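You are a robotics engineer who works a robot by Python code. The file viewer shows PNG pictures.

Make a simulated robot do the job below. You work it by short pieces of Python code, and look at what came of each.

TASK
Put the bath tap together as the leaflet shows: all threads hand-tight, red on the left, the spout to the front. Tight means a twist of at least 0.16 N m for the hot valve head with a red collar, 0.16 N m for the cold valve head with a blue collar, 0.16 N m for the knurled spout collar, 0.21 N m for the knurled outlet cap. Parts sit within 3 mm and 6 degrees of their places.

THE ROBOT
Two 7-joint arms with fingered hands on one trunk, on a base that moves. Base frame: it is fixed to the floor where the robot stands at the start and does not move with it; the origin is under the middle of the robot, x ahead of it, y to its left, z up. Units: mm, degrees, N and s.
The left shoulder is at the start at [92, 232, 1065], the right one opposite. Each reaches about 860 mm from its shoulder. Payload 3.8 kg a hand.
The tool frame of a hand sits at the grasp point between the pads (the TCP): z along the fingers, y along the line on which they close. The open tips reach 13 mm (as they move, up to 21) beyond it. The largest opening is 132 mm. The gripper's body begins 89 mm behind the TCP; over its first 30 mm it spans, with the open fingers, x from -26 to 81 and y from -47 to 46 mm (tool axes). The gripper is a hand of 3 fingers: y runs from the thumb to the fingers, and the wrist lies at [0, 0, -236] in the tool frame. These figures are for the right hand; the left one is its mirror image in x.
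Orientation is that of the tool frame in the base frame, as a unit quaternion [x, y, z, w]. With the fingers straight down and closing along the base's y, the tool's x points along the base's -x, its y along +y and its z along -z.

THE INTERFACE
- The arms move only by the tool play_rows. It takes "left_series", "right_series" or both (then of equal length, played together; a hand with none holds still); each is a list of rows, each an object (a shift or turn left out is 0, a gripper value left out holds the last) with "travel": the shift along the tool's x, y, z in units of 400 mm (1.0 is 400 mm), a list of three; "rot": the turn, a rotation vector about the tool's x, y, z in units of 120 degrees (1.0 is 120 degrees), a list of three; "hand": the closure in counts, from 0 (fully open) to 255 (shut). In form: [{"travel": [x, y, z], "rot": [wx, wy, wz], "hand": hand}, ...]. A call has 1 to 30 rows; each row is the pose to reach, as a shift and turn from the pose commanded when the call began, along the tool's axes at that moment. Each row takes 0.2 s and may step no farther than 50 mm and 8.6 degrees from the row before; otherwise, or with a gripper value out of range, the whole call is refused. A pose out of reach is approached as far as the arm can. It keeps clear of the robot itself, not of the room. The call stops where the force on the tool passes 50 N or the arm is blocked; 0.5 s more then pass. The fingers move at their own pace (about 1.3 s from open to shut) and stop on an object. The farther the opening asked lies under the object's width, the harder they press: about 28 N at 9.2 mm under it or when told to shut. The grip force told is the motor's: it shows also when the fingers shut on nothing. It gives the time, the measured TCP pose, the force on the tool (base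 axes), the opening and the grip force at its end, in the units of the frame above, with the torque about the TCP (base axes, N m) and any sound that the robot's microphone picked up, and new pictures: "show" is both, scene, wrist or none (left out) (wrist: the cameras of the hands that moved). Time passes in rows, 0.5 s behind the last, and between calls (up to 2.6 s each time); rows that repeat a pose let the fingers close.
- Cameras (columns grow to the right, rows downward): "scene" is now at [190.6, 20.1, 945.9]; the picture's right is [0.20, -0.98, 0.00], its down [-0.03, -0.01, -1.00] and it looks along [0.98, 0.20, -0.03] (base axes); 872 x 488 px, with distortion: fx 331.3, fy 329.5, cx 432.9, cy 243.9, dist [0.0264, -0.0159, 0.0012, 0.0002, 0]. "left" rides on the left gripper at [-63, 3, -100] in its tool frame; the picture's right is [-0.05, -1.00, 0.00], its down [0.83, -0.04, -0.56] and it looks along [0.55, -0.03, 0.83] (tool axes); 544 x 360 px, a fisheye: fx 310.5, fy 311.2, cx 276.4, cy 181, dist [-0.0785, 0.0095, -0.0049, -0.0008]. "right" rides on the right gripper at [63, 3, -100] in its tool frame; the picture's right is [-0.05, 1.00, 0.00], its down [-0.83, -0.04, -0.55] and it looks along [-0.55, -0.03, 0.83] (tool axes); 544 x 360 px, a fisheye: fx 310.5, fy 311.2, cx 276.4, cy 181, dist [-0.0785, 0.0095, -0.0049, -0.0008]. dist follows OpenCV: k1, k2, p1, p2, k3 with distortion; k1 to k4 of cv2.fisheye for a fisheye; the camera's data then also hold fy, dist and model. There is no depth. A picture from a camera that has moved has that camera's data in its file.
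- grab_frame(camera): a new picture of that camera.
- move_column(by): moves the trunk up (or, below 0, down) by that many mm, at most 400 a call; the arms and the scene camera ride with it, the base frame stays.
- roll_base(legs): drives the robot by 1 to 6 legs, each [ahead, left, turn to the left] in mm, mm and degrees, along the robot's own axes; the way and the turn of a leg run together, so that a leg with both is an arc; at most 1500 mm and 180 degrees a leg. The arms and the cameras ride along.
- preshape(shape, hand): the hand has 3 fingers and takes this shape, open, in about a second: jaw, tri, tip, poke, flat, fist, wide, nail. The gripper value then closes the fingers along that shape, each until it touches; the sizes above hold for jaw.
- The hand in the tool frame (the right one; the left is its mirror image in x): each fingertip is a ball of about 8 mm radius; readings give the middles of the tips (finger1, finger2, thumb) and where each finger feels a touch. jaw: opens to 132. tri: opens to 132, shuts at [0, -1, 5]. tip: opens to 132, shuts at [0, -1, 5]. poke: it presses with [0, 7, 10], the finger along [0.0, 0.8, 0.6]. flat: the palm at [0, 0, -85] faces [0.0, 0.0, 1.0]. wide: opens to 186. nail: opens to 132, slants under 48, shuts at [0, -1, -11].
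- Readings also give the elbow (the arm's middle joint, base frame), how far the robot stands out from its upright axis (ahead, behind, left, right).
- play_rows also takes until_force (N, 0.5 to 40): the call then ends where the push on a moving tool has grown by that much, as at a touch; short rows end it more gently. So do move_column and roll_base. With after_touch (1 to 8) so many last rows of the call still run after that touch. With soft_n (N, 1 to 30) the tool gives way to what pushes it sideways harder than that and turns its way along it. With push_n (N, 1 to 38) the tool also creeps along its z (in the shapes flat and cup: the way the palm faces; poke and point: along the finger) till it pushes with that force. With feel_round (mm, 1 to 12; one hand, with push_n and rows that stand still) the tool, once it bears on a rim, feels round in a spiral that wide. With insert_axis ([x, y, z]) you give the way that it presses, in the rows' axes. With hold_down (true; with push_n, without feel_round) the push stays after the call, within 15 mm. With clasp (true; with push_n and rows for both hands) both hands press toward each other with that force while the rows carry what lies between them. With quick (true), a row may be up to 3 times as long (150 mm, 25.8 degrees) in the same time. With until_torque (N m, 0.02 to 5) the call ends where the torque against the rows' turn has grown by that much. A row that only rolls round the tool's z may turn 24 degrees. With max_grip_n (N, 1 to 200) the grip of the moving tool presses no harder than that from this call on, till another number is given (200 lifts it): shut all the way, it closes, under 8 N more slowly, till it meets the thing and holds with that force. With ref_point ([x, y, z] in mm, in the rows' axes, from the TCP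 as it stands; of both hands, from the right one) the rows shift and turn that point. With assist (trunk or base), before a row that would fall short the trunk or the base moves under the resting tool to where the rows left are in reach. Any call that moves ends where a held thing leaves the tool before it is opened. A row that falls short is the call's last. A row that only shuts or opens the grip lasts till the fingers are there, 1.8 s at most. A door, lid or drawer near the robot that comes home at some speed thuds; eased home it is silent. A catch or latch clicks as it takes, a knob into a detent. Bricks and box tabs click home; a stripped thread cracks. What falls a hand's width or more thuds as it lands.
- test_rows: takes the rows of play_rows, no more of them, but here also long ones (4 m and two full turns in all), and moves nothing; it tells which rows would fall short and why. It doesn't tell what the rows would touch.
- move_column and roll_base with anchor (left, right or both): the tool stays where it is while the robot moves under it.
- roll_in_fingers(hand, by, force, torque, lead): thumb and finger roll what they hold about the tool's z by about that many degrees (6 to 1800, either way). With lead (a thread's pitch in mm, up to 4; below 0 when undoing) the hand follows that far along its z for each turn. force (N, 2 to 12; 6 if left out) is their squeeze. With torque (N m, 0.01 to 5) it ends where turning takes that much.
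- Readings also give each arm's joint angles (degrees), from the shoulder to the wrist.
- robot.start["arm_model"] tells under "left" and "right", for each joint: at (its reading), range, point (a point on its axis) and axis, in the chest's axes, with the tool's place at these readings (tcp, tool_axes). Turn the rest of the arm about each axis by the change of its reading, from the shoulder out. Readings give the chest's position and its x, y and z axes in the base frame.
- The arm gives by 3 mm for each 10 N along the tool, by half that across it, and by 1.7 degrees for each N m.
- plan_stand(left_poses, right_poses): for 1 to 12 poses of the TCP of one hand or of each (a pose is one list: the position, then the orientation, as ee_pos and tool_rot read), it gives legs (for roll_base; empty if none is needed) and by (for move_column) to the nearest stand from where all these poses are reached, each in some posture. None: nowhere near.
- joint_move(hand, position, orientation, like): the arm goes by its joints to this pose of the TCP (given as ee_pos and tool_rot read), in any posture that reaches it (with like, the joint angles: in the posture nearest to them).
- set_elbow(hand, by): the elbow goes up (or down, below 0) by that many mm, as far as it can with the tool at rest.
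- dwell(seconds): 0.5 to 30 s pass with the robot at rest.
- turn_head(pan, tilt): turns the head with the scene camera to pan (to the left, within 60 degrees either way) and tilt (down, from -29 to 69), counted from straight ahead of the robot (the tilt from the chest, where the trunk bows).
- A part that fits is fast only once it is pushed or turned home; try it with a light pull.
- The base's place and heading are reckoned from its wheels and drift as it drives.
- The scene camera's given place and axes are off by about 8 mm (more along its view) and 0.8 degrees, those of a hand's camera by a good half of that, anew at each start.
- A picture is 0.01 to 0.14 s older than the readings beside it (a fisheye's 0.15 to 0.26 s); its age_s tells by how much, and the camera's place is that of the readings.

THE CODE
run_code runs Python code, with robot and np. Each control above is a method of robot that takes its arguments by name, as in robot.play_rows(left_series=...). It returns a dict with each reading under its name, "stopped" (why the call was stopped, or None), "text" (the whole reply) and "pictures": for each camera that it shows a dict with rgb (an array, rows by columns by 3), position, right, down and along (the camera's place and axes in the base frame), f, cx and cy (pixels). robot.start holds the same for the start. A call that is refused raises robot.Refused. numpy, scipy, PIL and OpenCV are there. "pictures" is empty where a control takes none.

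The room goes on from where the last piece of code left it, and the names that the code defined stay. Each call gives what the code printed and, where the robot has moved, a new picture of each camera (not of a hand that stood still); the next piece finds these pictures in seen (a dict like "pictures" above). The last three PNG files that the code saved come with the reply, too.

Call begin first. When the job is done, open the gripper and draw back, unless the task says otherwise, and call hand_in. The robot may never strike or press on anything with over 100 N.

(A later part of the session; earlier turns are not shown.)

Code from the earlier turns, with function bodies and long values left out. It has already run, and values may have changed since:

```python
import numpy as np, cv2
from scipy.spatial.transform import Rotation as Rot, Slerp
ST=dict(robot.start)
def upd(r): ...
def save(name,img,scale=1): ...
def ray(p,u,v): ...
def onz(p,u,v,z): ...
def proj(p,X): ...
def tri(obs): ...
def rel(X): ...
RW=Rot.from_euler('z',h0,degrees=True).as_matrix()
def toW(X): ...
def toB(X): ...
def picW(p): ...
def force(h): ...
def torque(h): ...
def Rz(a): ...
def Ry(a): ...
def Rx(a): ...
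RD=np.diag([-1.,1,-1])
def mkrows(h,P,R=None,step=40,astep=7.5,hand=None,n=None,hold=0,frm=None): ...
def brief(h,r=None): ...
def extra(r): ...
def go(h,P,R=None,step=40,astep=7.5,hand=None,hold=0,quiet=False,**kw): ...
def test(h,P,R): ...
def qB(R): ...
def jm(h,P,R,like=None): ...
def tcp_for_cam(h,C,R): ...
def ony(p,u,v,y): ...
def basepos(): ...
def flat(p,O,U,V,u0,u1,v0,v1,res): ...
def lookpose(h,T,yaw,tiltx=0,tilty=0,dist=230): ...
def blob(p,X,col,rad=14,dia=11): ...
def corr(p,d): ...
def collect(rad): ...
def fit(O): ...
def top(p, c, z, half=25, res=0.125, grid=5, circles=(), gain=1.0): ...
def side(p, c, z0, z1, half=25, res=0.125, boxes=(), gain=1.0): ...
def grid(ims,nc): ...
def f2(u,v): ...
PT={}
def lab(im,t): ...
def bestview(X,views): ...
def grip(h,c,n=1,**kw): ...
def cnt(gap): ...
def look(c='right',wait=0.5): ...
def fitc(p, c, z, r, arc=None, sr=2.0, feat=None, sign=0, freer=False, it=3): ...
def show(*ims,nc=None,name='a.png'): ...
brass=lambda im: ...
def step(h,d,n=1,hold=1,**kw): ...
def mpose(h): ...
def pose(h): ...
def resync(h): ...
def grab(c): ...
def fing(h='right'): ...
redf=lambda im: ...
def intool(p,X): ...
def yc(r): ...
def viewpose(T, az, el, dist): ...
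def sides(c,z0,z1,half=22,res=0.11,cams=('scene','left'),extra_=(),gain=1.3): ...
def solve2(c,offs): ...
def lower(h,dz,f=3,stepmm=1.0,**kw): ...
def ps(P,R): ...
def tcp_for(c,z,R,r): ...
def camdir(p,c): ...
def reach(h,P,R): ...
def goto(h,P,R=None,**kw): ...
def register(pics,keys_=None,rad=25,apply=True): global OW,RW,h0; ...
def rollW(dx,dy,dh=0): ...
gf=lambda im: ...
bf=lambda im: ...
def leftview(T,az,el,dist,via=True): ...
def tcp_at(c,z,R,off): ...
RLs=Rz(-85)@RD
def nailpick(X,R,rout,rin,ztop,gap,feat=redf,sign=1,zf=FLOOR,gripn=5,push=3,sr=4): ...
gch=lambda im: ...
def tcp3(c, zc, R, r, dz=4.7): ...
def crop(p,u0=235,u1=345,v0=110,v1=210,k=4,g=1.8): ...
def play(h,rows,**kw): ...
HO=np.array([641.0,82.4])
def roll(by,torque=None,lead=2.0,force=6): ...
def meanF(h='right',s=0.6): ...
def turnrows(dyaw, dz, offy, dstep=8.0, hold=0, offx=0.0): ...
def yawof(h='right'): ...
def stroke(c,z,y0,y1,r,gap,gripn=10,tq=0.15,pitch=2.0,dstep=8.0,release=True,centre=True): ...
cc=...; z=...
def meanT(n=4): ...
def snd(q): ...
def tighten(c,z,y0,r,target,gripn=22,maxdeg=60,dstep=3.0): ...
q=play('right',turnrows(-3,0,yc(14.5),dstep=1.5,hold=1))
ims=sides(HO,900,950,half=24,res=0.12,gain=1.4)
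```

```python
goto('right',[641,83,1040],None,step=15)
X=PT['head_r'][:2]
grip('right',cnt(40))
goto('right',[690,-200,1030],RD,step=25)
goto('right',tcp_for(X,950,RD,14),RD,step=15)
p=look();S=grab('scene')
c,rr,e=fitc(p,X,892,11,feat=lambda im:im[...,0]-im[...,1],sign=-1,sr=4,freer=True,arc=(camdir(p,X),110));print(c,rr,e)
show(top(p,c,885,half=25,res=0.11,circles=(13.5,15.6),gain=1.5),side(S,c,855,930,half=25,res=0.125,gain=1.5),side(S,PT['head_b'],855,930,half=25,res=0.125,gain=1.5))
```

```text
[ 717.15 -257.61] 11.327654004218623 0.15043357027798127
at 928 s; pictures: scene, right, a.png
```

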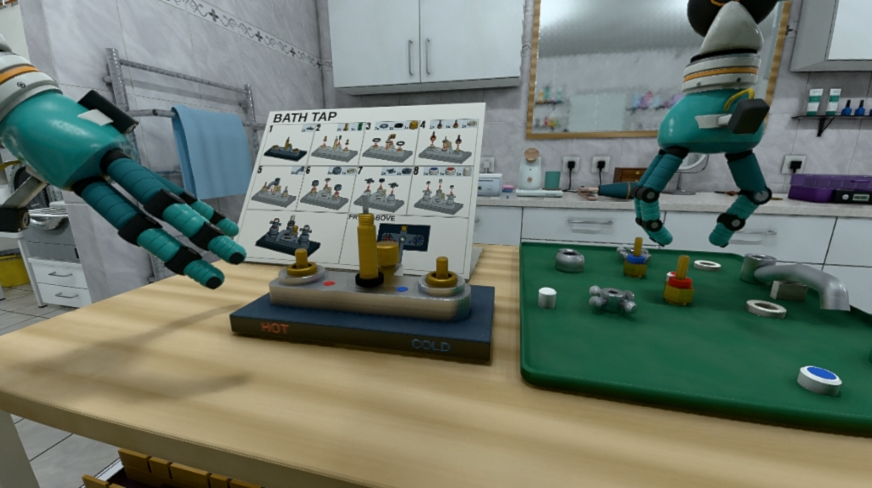

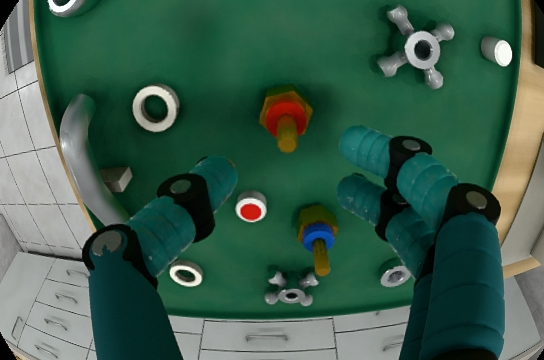

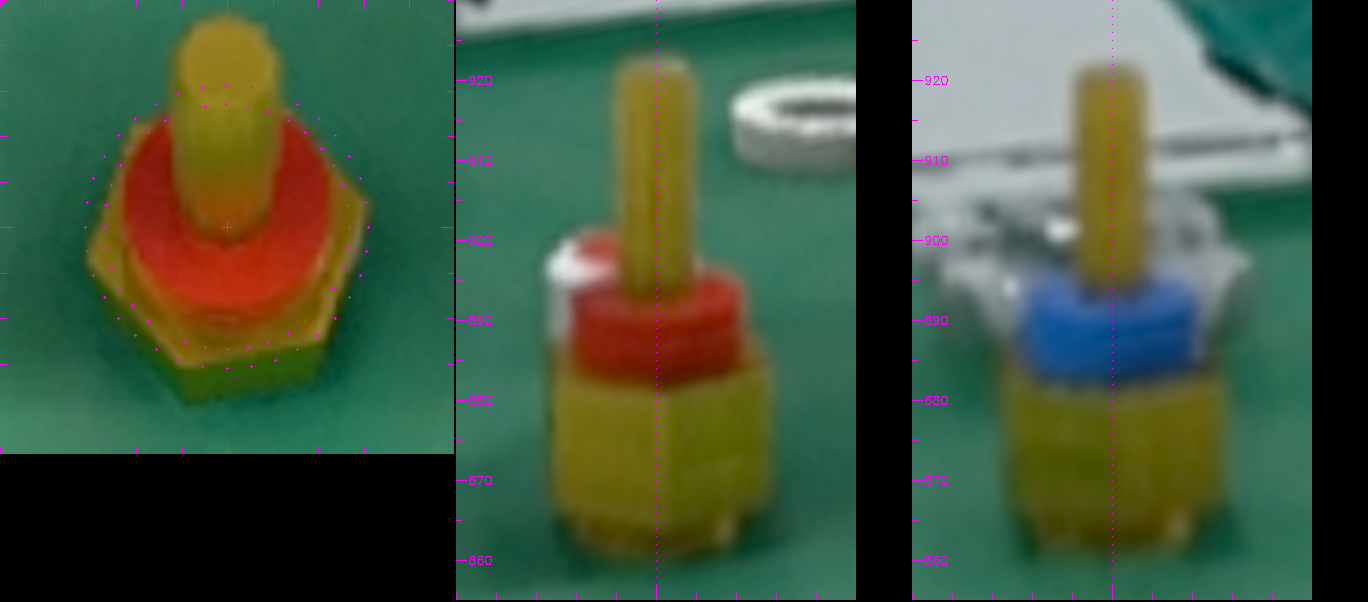

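```python
def tcp_off(c,z,R,oy): return np.array([c[0],c[1],z])-R@np.array([0,oy,0])
def pickhead(X,yaw,col):
    R=Rz(yaw)@RD;f=(lambda im:im[...,0]-im[...,1]) if col=='r' else (lambda im:im[...,2]-im[...,1])
    grip('right',cnt(37))
    goto('right',tcp_off(X,945,R,0.4),R,step=10)
    goto('right',tcp_off(X,905,R,0.4),R,step=7)
    p=look()
    c,rr,e=fitc(p,X,893.5,11,feat=f,sign=-1,sr=3,arc=[(camdir(p,X)+95,35),(camdir(p,X)-95,35)])
    c2,rr,e2=fitc(p,c,921.5,4.7,feat=redf,sign=-1,sr=3,arc=(camdir(p,X)+180,100));print(c,e,c2,e2)
    im=top(p,c2,885,half=25,res=0.125,circles=(13.5,15.6),gain=1.5)
    assert np.linalg.norm(c2-X)<3.5 and np.linalg.norm(c2-c)<2.5
    c=(c+c2)/2
    goto('right',tcp_off(c,883,R,0.4),R,step=5)
    grip('right',cnt(30));r=grip('right',255,3,max_grip_n=10);fing()
    go('right',pose('right')[0]+[0,0,40],step=8,quiet=True);fing()
    p1=look()
    return im,top(p1,p1['tcp'],p1['tcp'][2]+2,half=25,res=0.125,circles=(13.5,15.6),gain=1.5)
show(*pickhead(np.array([717.1,-257.6]),-19.5,'r'))
```

```text
[ 715.52 -257.19] 0.04264794196705511 [ 715.03 -256.89] 0.11673185271881442
  gap 20.5 gf 7.1 tips [[11.3, 18.5, 5.4], [-12.6, 15.6, 5.4], [-0.6, -20.8, 3.1]] ['right_touch: [[10.9, 14.1, 4.8], [-6.4, 11.8, 4.8], [1.0, -12.6, 3.8]]']
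  gap 20.0 gf 9.4 tips [[11.3, 18.5, 5.4], [-12.6, 15.6, 5.4], [-0.3, -18.3, 4.4]] ['right_touch: [[10.6, 12.7, 5.8], [-6.6, 11.9, 4.3], [0.5, -12.1, 3.2]]']
at 941 s; pictures: scene, right, a.png
```

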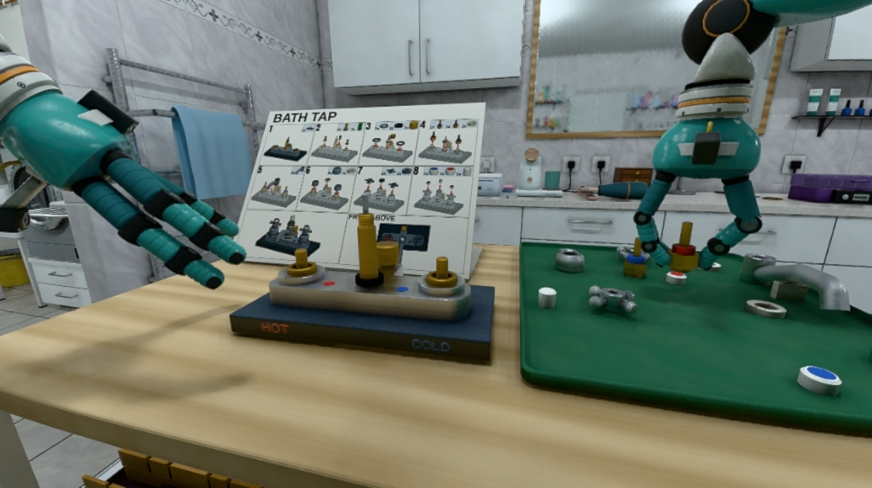

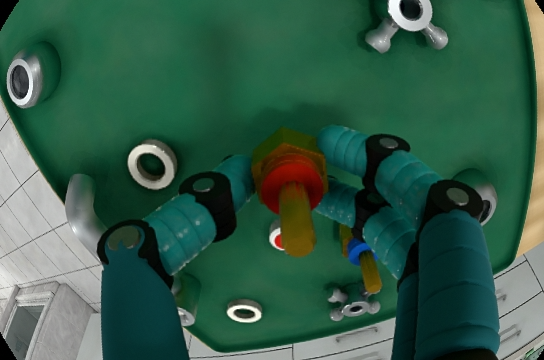

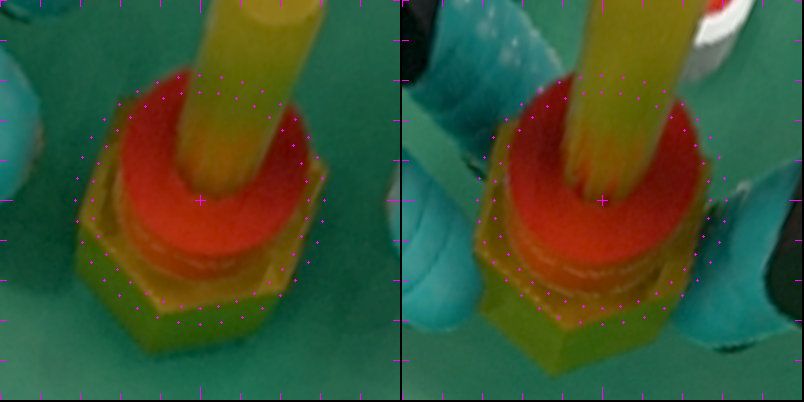

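```python
HL=np.array([583.5,158.0])
leftview([HL[0],HL[1],930],130,12,275)
goto('right',pose('right')[0]+[0,0,60],None,step=12)
goto('right',[620,-40,1045],Rz(-50)@RD,step=20)
goto('right',tcp_off(HL,1045,RLs,0.4),RLs,step=20)
goto('right',tcp_off(HL,962,RLs,0.4),RLs,step=10);fing()
show(*sides(HL,910,1005,half=24,res=0.14,gain=1.4))
```

```text
gap 19.8 gf 10.1 tips [[11.9, 17.5, 5.1], [-12.6, 15.6, 5.4], [-0.3, -18.3, 4.4]] ['right_touch: [[10.3, 12.9, 5.1], [-6.9, 11.8, 3.9], [0.9, -13.3, 4.5]]']
at 961 s; pictures: scene, right, left, a.png
```

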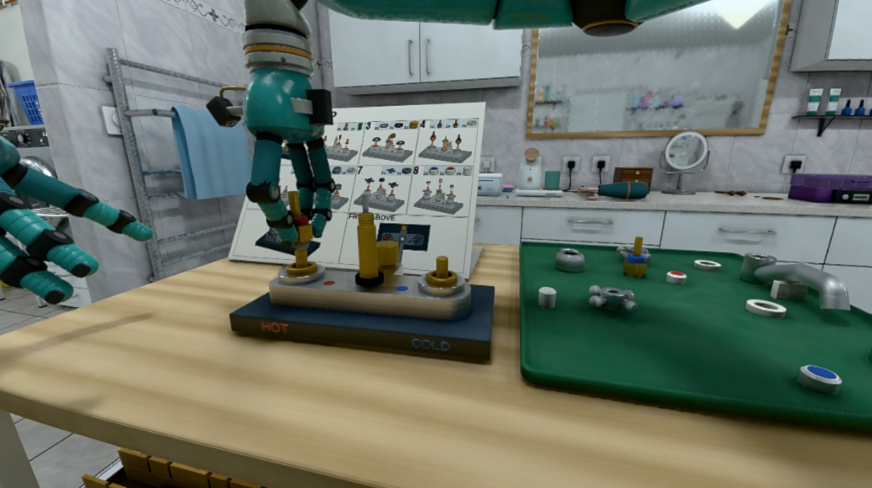

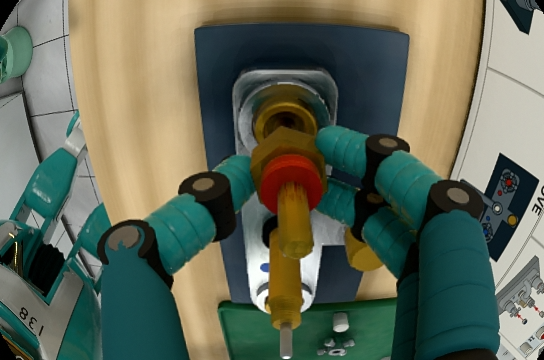

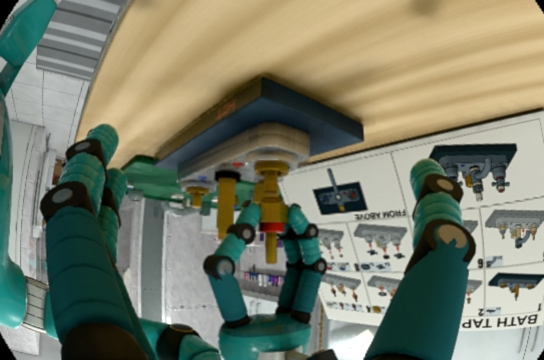

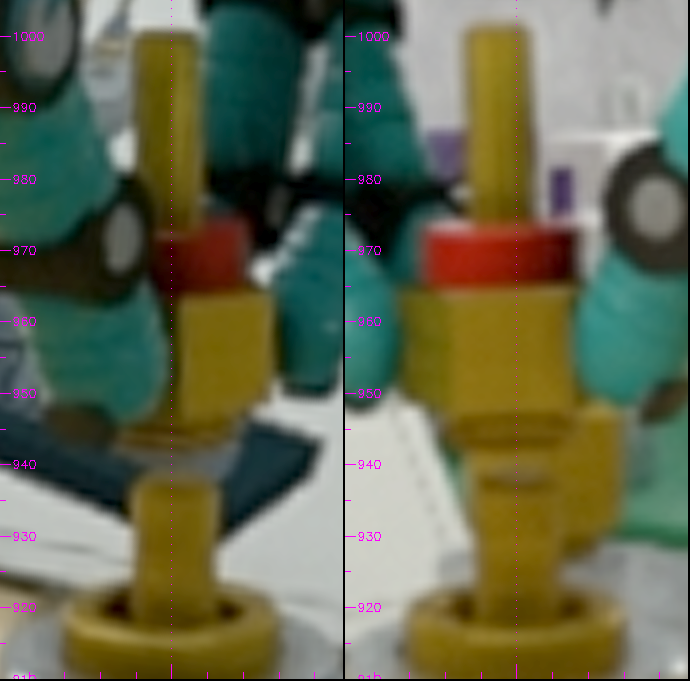

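```python
def adjust(c,offs,lean=None,zref=None,dz=0):
    # shift by -offs and turn upright about the point (c,zref) of the held part
    d=solve2(c,offs);P,R=pose('right');Rn=R;Pn=P.copy()
    if lean is not None:
        l=solve2(c,lean);a=np.array([l[0],l[1],1.]);a/=np.linalg.norm(a)
        Q=Rot.from_rotvec(np.cross(a,[0,0,1.])).as_matrix();piv=np.array([c[0]+d[0],c[1]+d[1],zref])
        Rn=Q@R;Pn=piv+Q@(P-piv);print('lean',np.degrees(l))
    Pn=Pn+[-d[0],-d[1],dz];print('shift',-d)
    return play('right',mkrows('right',Pn,Rn,step=4,astep=2,hold=1))
adjust(HL,{'scene':0.2,'left':-2.1},{'scene':-0.024,'left':-0.012},943,dz=-2.5)
show(*sides(HL,910,1005,half=24,res=0.14,gain=1.4))
```

```text
lean [-0.35  1.46]
shift [-1.81 -1.12]
at 962 s; pictures: scene, right, a.png
```

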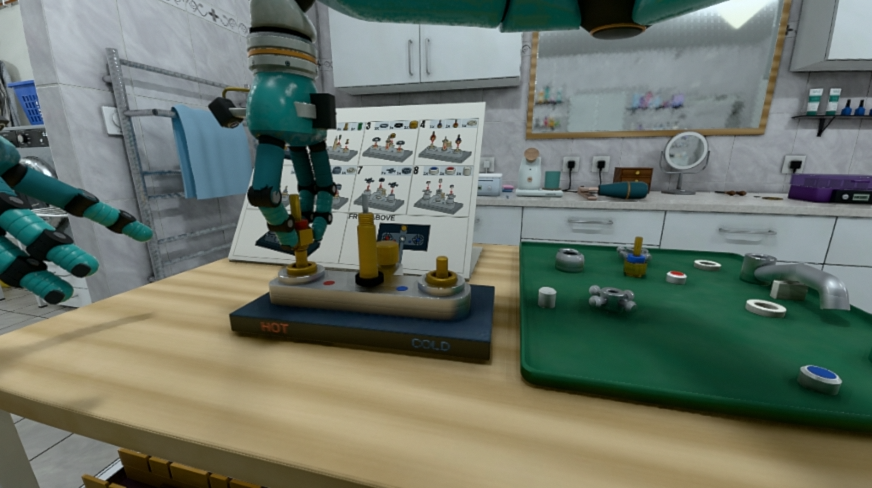

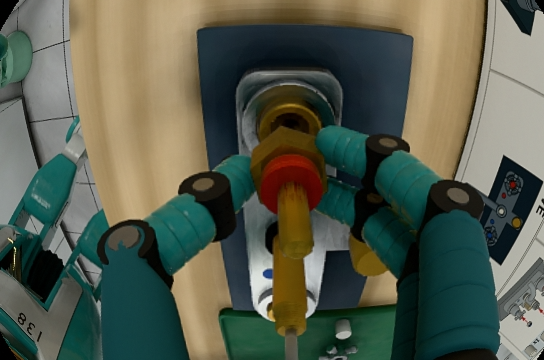

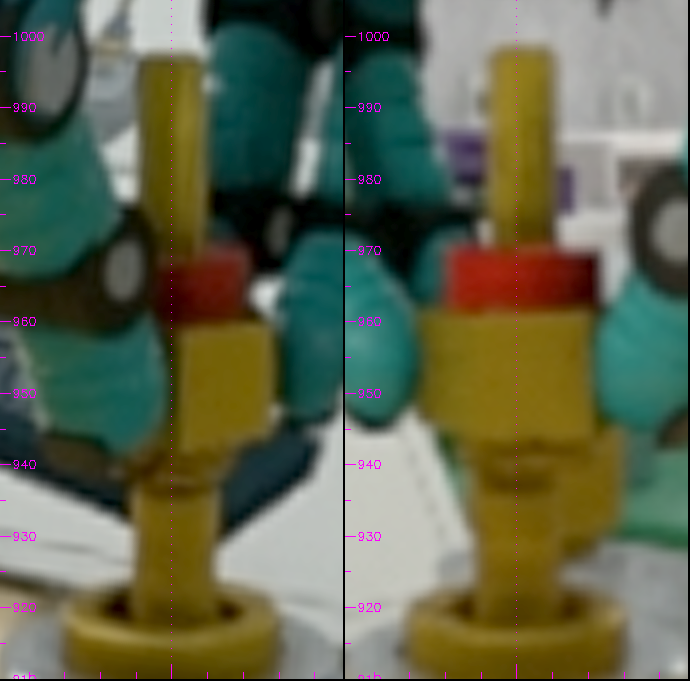

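```python
adjust(HL,{'scene':0.0,'left':0.5})
r=lower('right',16,f=3,stepmm=0.8)
ims=sides(HL,905,985,half=24,res=0.14,gain=1.4);print(mpose('right')[0],force('right'))
show(*ims)
```

```text
shift [0.4 0.3]
lower: from 959.6 to 943.8 (aim 943.6) F [-0.57 -0.59 -0.5 ] T [ 0.01 -0.    0.03] gap 19.8 | None
[581.53 156.42 944.6 ] [-0.57 -0.59 -1.2 ]
at 967 s; pictures: scene, right, a.png
```

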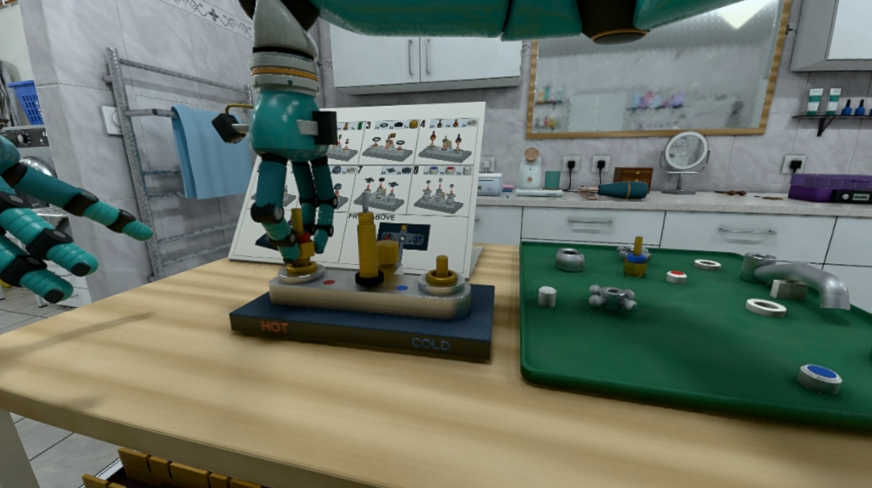

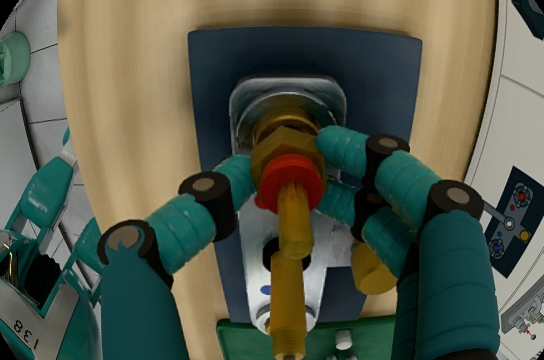

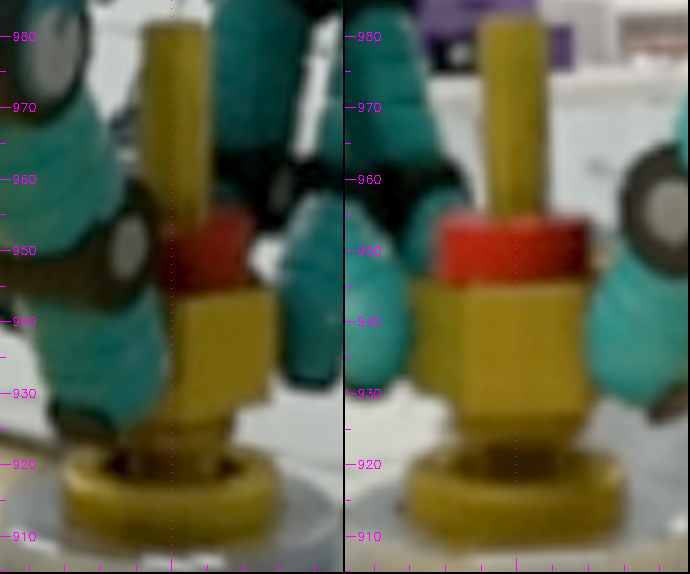

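```python
adjust(HL,{'scene':0.3,'left':-0.1})
r=play('right',[{}]*8,push_n=3);brief('right',r)
ims=sides(HL,905,985,half=24,res=0.14,gain=1.4);print(mpose('right')[0],RW.T@np.array(ST['right_mean force']),torque('right'))
show(*ims)
```

```text
shift [-0.28  0.17]
right p [581.75 156.4  938.2 ] z [-0.    0.03 -1.  ] y [1.   0.09 0.  ] F [ 0.28 -2.12  2.8 ] T [-0.   -0.02 -0.01] gap 20.1 gf 10.6 stop None
[581.75 156.4  938.2 ] [-0.3  -1.43  2.41] [ 0.01 -0.    0.01]
at 970 s; pictures: scene, right, a.png
```

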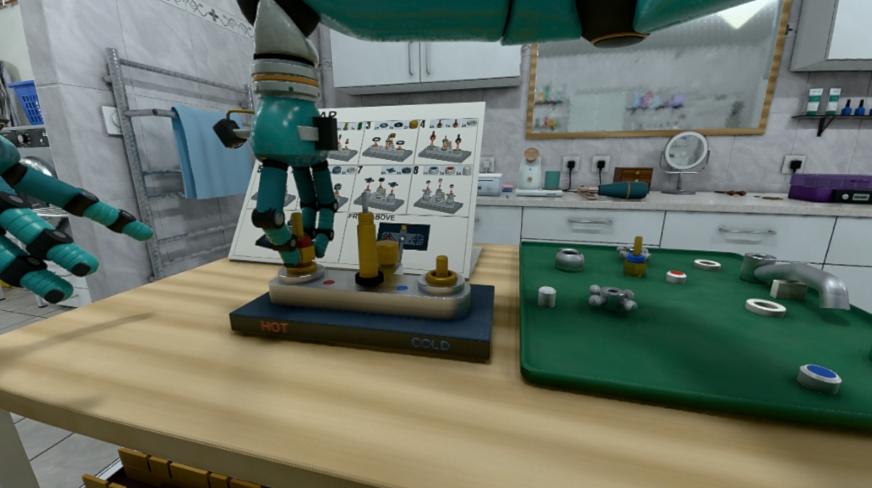

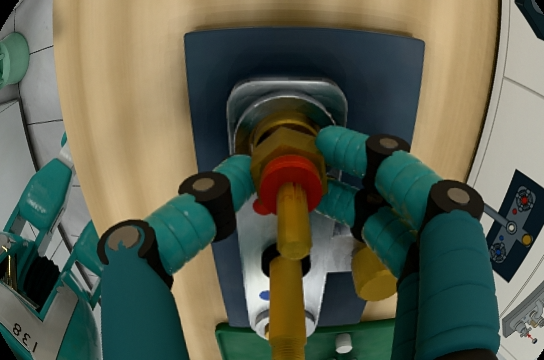

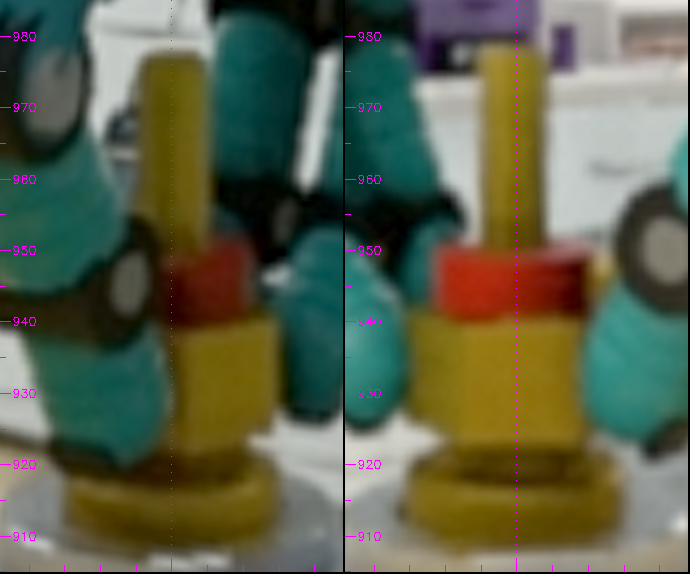

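```python
q=play('right',turnrows(58,0,0.9,offx=1.3,dstep=6,hold=1),push_n=2,until_torque=0.15);brief('right',q);print(yawof())
q=play('right',turnrows(-118,0,0.9,offx=1.3,dstep=6,hold=1),push_n=3,until_torque=0.12);brief('right',q);print(yawof());fing()
ims=sides(HL,905,985,half=24,res=0.14,gain=1.4);print(mpose('right')[0],RW.T@np.array(ST['right_mean force']),torque('right'))
show(*ims)
```

```text
right p [583.21 156.95 939.3 ] z [-0.01  0.02 -1.  ] y [ 0.97  0.24 -0.  ] F [ 0.28 -2.12  0.1 ] T [-0.01 -0.03 -0.07] gap 20.2 gf 9.6 stop stopped in row 4 (right hand): the torque grew by the amount asked; the commanded pose is now the measured one
-75.97544746207664
right p [579.64 158.76 938.8 ] z [ 0.02  0.01 -1.  ] y [ 0.41 -0.91 -0.  ] F [-1.81  0.46  2.7 ] T [-0.01 -0.    0.02] gap 20.1 gf 10.2 stop None
-155.81588993892467
  gap 20.1 gf 10.2 tips [[11.5, 19.3, 4.8], [-12.6, 15.6, 5.4], [-0.3, -18.3, 4.4]] ['right_touch: [[10.9, 13.7, 5.4], [-5.7, 11.3, 5.2], [0.9, -11.3, 3.8]]']
[579.64 158.76 938.8 ] [-2.39 -0.14  2.49] [-0.02 -0.03  0.04]
at 975 s; pictures: scene, right, a.png
```

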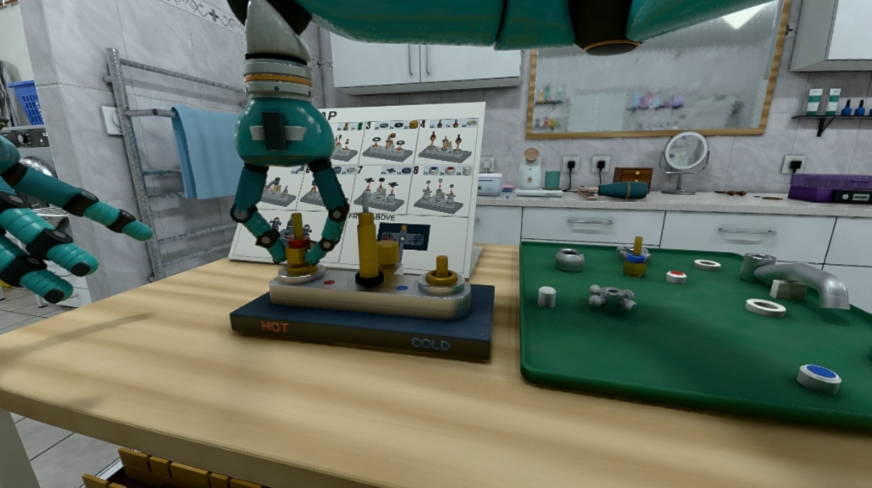

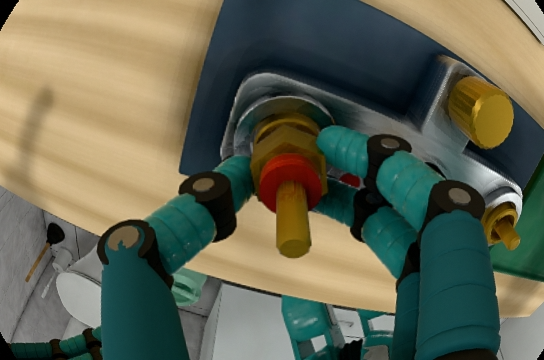

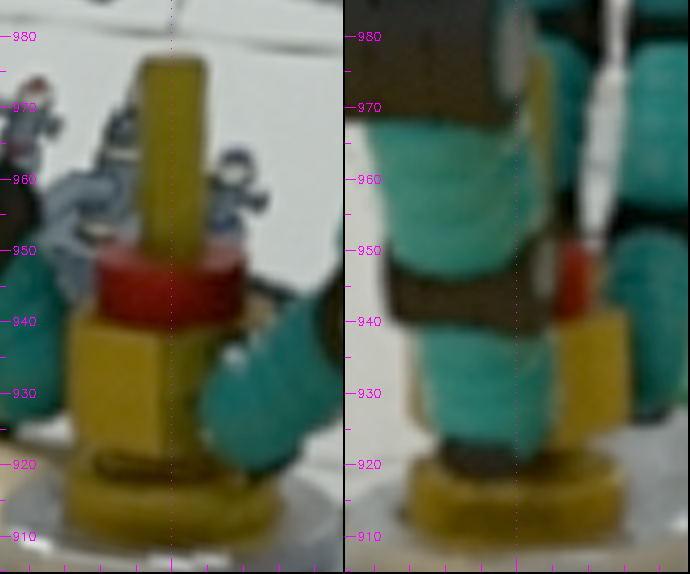

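```python
print(ST['right_joint angles']);extra(q)
grip('right',cnt(35),2)
resync('right')
q=play('right',turnrows(-85.7-yawof(),0,0.5));assert not q['stopped']
p=look()
c,rr,e=fitc(p,HL,977,4.7,feat=redf,sign=0,sr=3);print(c,e)
show(top(p,c,977,half=15,res=0.1,circles=(4.7,),gain=1.4),top(p,c,940.5,half=22,res=0.14,circles=(13.5,15.6),gain=1.4))
```

```text
[100.6, 51.5, -71.6, 86.5, 91.3, -90.3, 172.9]
  >> right_touch: [[10.9, 13.7, 5.4], [-5.7, 11.3, 5.2], [0.9, -11.3, 3.8]] | right hand out of reach, approached as far as the arm can: row 14 (row 14: joint 7 at its end (1 is at the shoulder); short by 0.0 mm and 3.0 degrees) | right joints allow a turn about the tool's z of: [0.0, -340.0] | stops so far: 1
[582.17 158.22] 0.22322417570795183
at 979 s; pictures: scene, right, a.png
```

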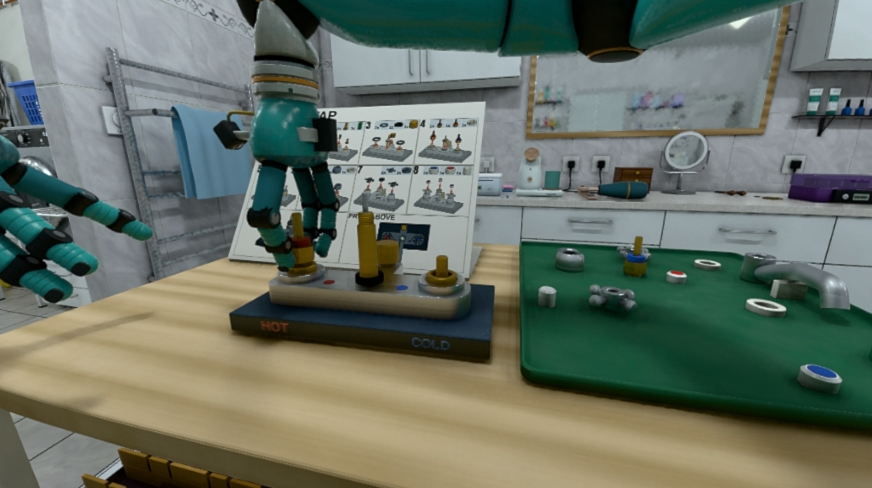

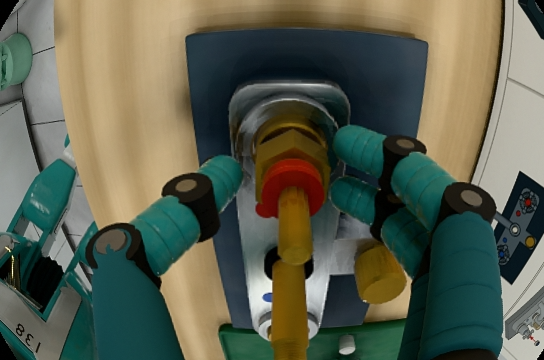

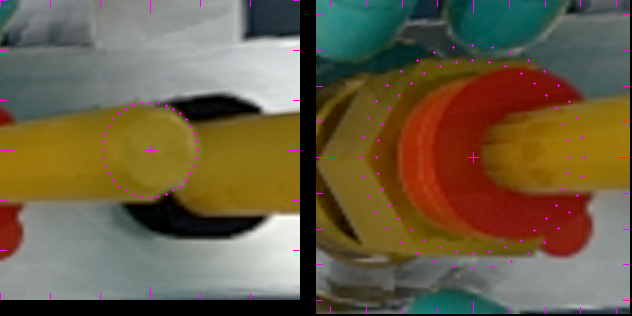

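```python
cc=np.array([582.4,158.0]);z=937.5
for i in range(10):
    cc,q,a=stroke(cc,z,-28,-148,40,35,gripn=10,tq=0.11)
    z-=0.6
    if q['stopped']: break
yend=yawof();print(yend)
ims=sides(HL,905,985,half=24,res=0.14,gain=1.4)
show(*ims)
```

```text
stroke F [1.38 0.96 0.08] gap 22.6 gf 9.7 -> yaw -148 z 936.2 F [-2.76  2.62 -0.2 ] Tz 0.03 |  []
stroke F [-0.35 -0.75  0.29] gap 21.8 gf 9.8 -> yaw -148 z 937.5 F [-0.35 -2.22 -0.3 ] Tz 0.00 |  []
stroke F [ 0.85  1.04 -0.07] gap 21.8 gf 9.6 -> yaw -148 z 936.2 F [-3.51 -1.1  -0.6 ] Tz 0.04 |  []
stroke F [0.43 0.5  0.01] gap 21.7 gf 10.1 -> yaw -148 z 934.5 F [-2.96 -0.14 -0.4 ] Tz 0.01 |  []
stroke F [-0.3   0.29 -0.32] gap 20.7 gf 9.8 -> yaw -148 z 934.8 F [-0.39  3.34 -0.1 ] Tz 0.02 |  []
stroke F [ 0.12 -1.21  0.34] gap 20.4 gf 9.8 -> yaw -148 z 933.7 F [-0.7   2.59  0.2 ] Tz 0.02 |  []
stroke F [ 0.33 -1.04 -0.13] gap 18.9 gf 9.3 -> yaw -148 z 933.0 F [-2.76  1.01  0.1 ] Tz 0.02 |  []
stroke F [ 1.03 -0.32  0.36] gap 21.4 gf 10.0 -> yaw -148 z 931.7 F [-1.17  3.78 -0.2 ] Tz 0.05 |  []
!! off by [ 2.86 -2.64  0.57]
  >> right joints allow a turn about the tool's z of: [130.0, -210.0] | stops so far: 1
stroke F [-0.28 -1.19 -0.38] gap 20.2 gf 10.1 -> yaw -80 z 932.4 F [ 0.98 -0.91 -0.5 ] Tz -0.03 | stopped in row 8 (right hand): the torque grew by the amount asked; th []
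-80.4910868115974
at 1085 s; pictures: scene, right, a.png
```

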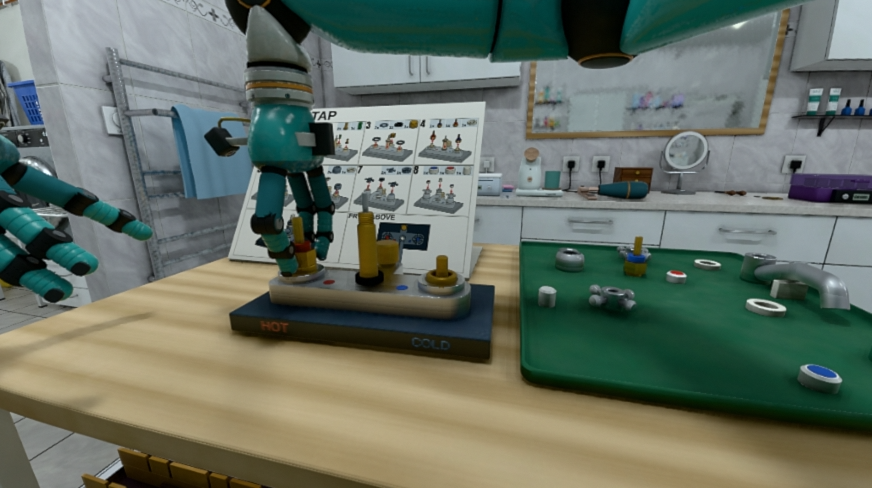

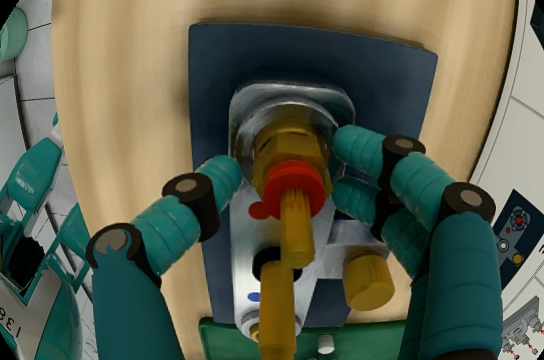

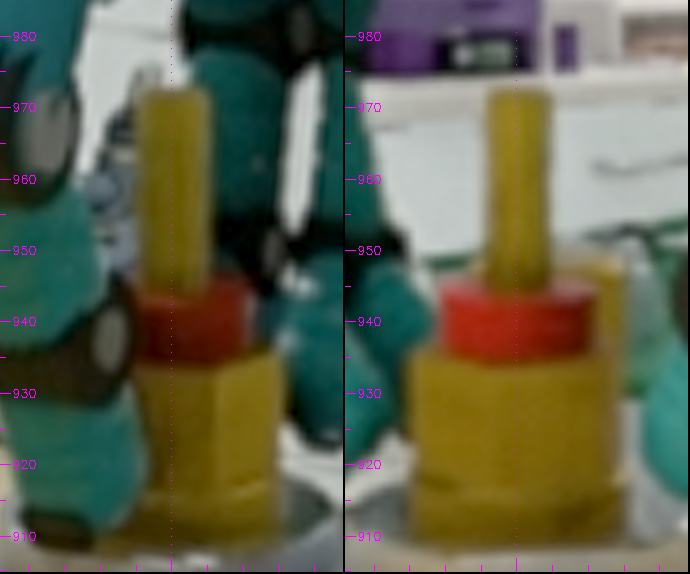

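```python
log=tighten(np.array([582.6,157.6]),933,-60,40,0.225,gripn=22,maxdeg=50)
```

```text
gap 20.4 gf 22.0 tips [[12.3, 19.5, 5.5], [-12.2, 17.6, 5.1], [-0.3, -17.8, 4.4]] ['right_touch: [[9.2, 15.3, 5.4], [-7.0, 14.9, 5.8], [0.1, -12.7, 4.0]]']
3.0 Tz 0.105 F [-0.28 -3.13  0.08] gap 20.0 [] 
6.0 Tz 0.138 F [-0.43 -3.17  0.14] gap 20.0 [] 
9.0 Tz 0.162 F [-0.61 -3.96 -0.01] gap 19.5 [] 
11.0 Tz 0.198 F [-1.52 -3.94  0.19] gap 19.7 [] 
13.0 Tz 0.208 F [-0.94 -3.43 -1.68] gap 19.3 [] 
15.0 Tz 0.236 F [-0.   -5.6   0.12] gap 19.4 []
at 1107 s; pictures: scene, right
```

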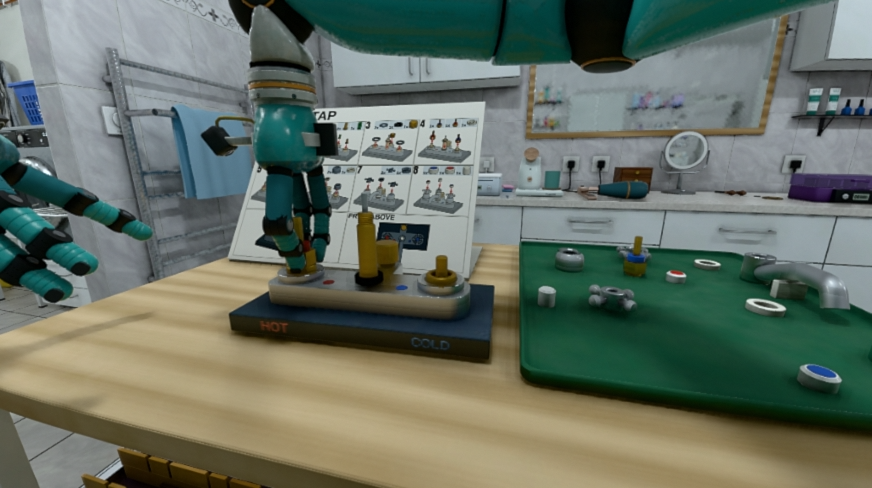

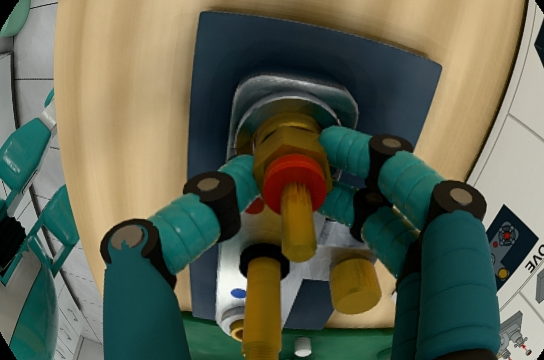

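```python
print(meanT(4))
grip('right',cnt(35),2)
go('right',pose('right')[0]+[0,0,110],step=8,quiet=True)
goto('right',[640,-60,1045],Rz(-30)@RD,step=25)
X=PT['head_b'][:2]
goto('right',tcp_for(X,1000,RD,14),RD,step=25)
goto('right',tcp_for(X,950,RD,14),RD,step=15)
p=look()
c,rr,e=fitc(p,X,893.5,11,feat=lambda im:im[...,2]-im[...,1],sign=-1,sr=4,arc=[(camdir(p,X)+95,35),(camdir(p,X)-95,35)]);print(c,rr,e)
c2,rr,e2=fitc(p,c,921.5,4.7,feat=redf,sign=-1,sr=3,arc=(camdir(p,X)+180,100));print(c2,e2)
show(top(p,c2,885,half=25,res=0.11,circles=(13.5,15.6),gain=1.5))
```

```text
(array([-0.01, -0.07,  0.21]), array([-0.05, -5.36,  0.04]))
[ 806.25 -238.31] 11 0.18794210663676797
[ 806.02 -237.91] 0.2065633354251588
at 1125 s; pictures: scene, right, a.png
```

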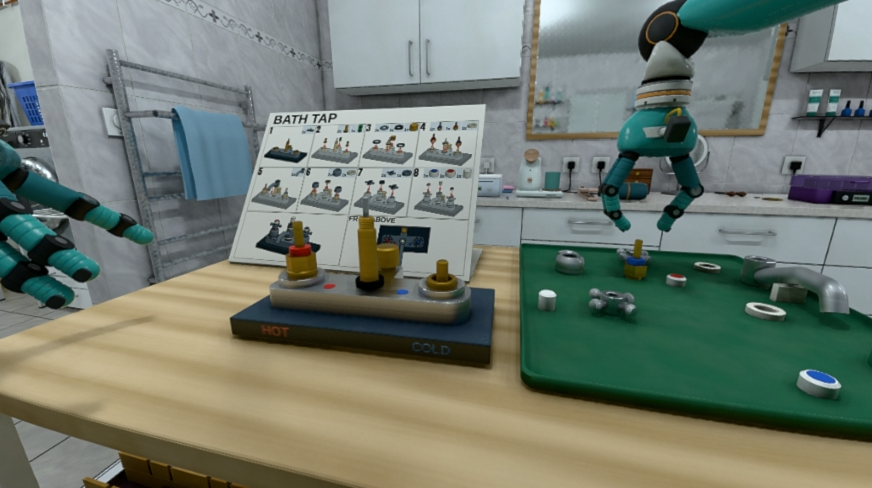

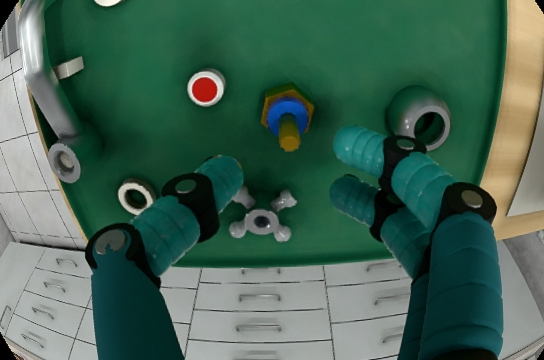

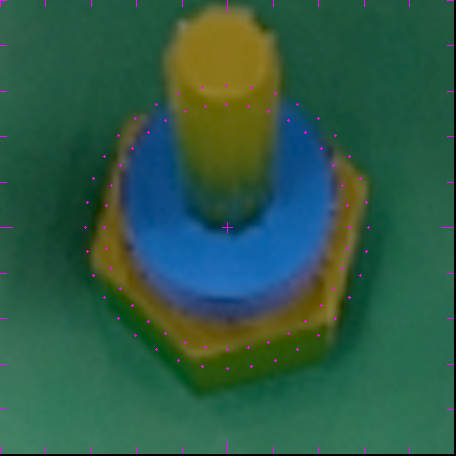

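```python
ims=list(pickhead(np.array([806.1,-238.1]),44.6,'b'))
HR=np.array([590.5,3.0])
goto('right',pose('right')[0]+[0,0,50],None,step=12)
leftview([HR[0],HR[1],935],135,10,300)
goto('right',[640,-90,1000],Rz(-30)@RD,step=20)
RH=Rz(-40)@RD
goto('right',tcp_off(HR+[0,-30],1000,RH,0.4),RH,step=15)
goto('right',tcp_off(HR,985,RH,0.4),RH,step=10)
goto('right',tcp_off(HR,962,RH,0.4),RH,step=10);fing()
show(*sides(HR,910,1005,half=24,res=0.14,gain=1.4),ims[1])
```

```text
[ 806.24 -236.47] 0.13134642450057488 [ 805.95 -236.42] 0.1802799581367337
  gap 21.4 gf 7.5 tips [[11.7, 19.6, 5.5], [-11.7, 18.5, 5.0], [-0.1, -19.4, 3.6]] ['right_touch: [[9.6, 13.4, 6.3], [-7.4, 14.7, 5.4], [0.5, -12.1, 4.4]]']
  gap 19.9 gf 10.3 tips [[11.7, 19.6, 5.5], [-11.5, 17.9, 5.2], [-0.1, -19.4, 3.6]] ['right_touch: [[9.1, 13.7, 5.3], [-6.1, 15.8, 4.9], [-0.7, -11.5, 3.9]]']
  gap 20.7 gf 10.1 tips [[11.3, 18.2, 4.3], [-11.5, 17.9, 5.2], [-0.1, -19.4, 3.6]] ['right_touch: [[9.4, 13.8, 5.2], [-7.1, 15.1, 4.8], [0.0, -12.3, 4.0]]']
at 1158 s; pictures: scene, right, left, a.png
```

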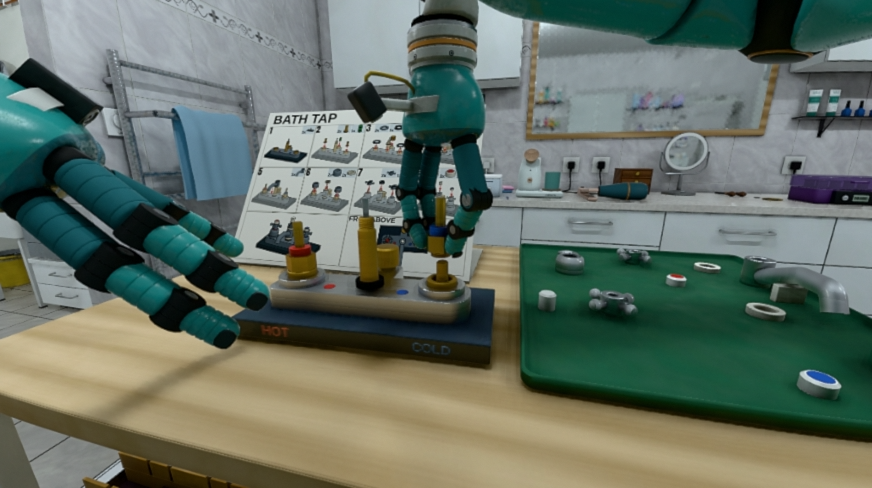

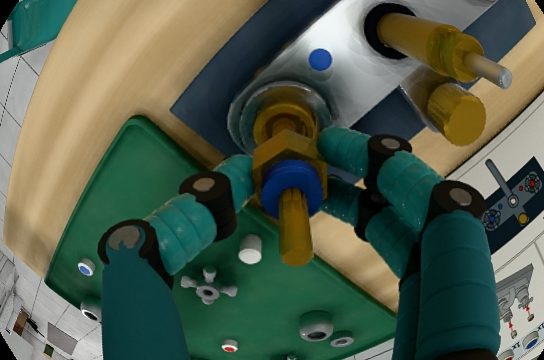

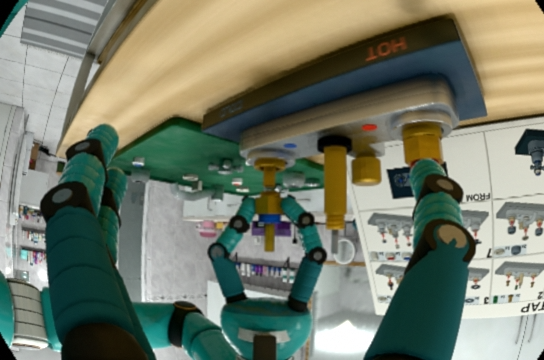

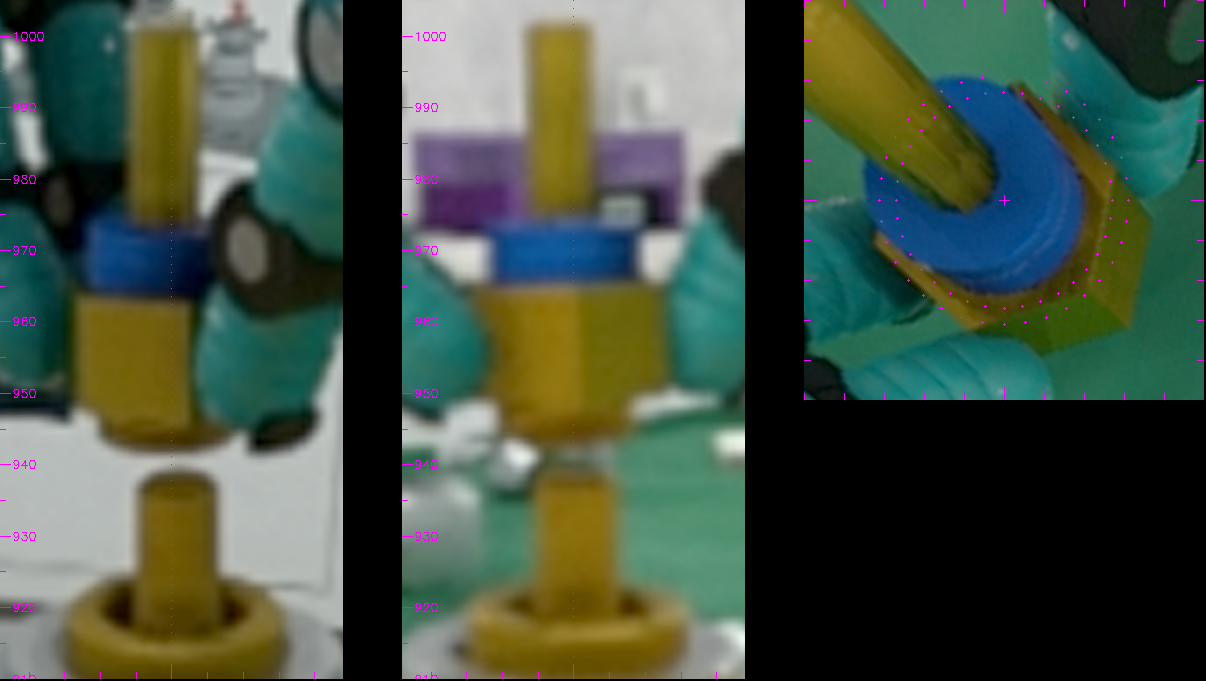

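```python
adjust(HR,{'scene':-1.3,'left':-1.5},{'scene':-0.011,'left':-0.018},943,dz=-2.5)
show(*sides(HR,910,1005,half=24,res=0.14,gain=1.4))
```

```text
lean [0.66 0.8 ]
shift [-0.63 -1.48]
at 1159 s; pictures: scene, a.png
```

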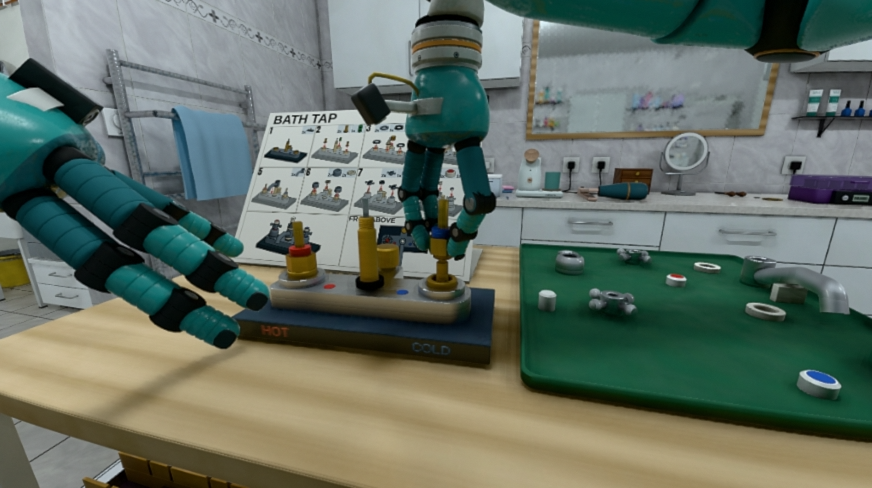

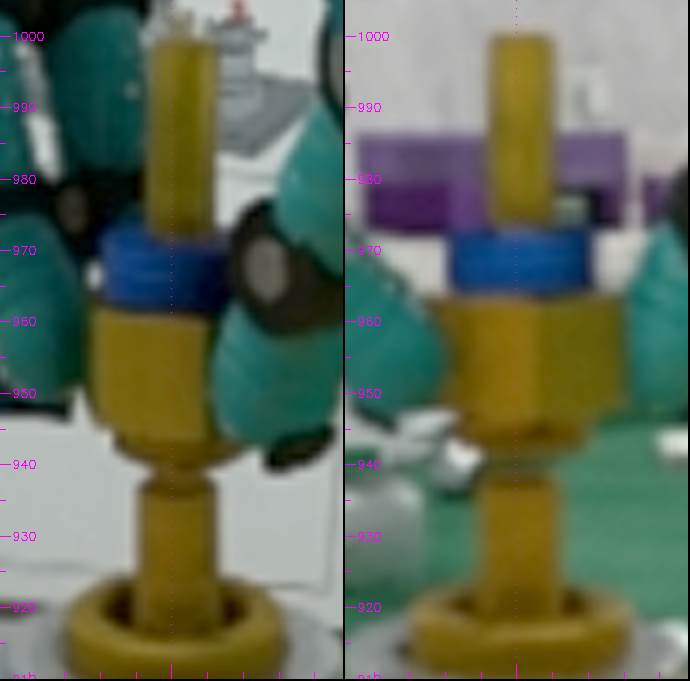

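```python
adjust(HR,{'scene':0.55,'left':0.2})
r=lower('right',17.5,f=3,stepmm=0.8)
ims=sides(HR,905,985,half=24,res=0.14,gain=1.4);print(mpose('right')[0],force('right'))
show(*ims)
```

```text
shift [-0.24  0.51]
lower: from 959.6 to 941.9 (aim 942.1) F [-0.12  0.19 -0.3 ] T [-0.03  0.02  0.01] gap 20.7 | None
[588.83   1.24 941.7 ] [ 0.3   0.52 -1.2 ]
at 1165 s; pictures: scene, right, a.png
```

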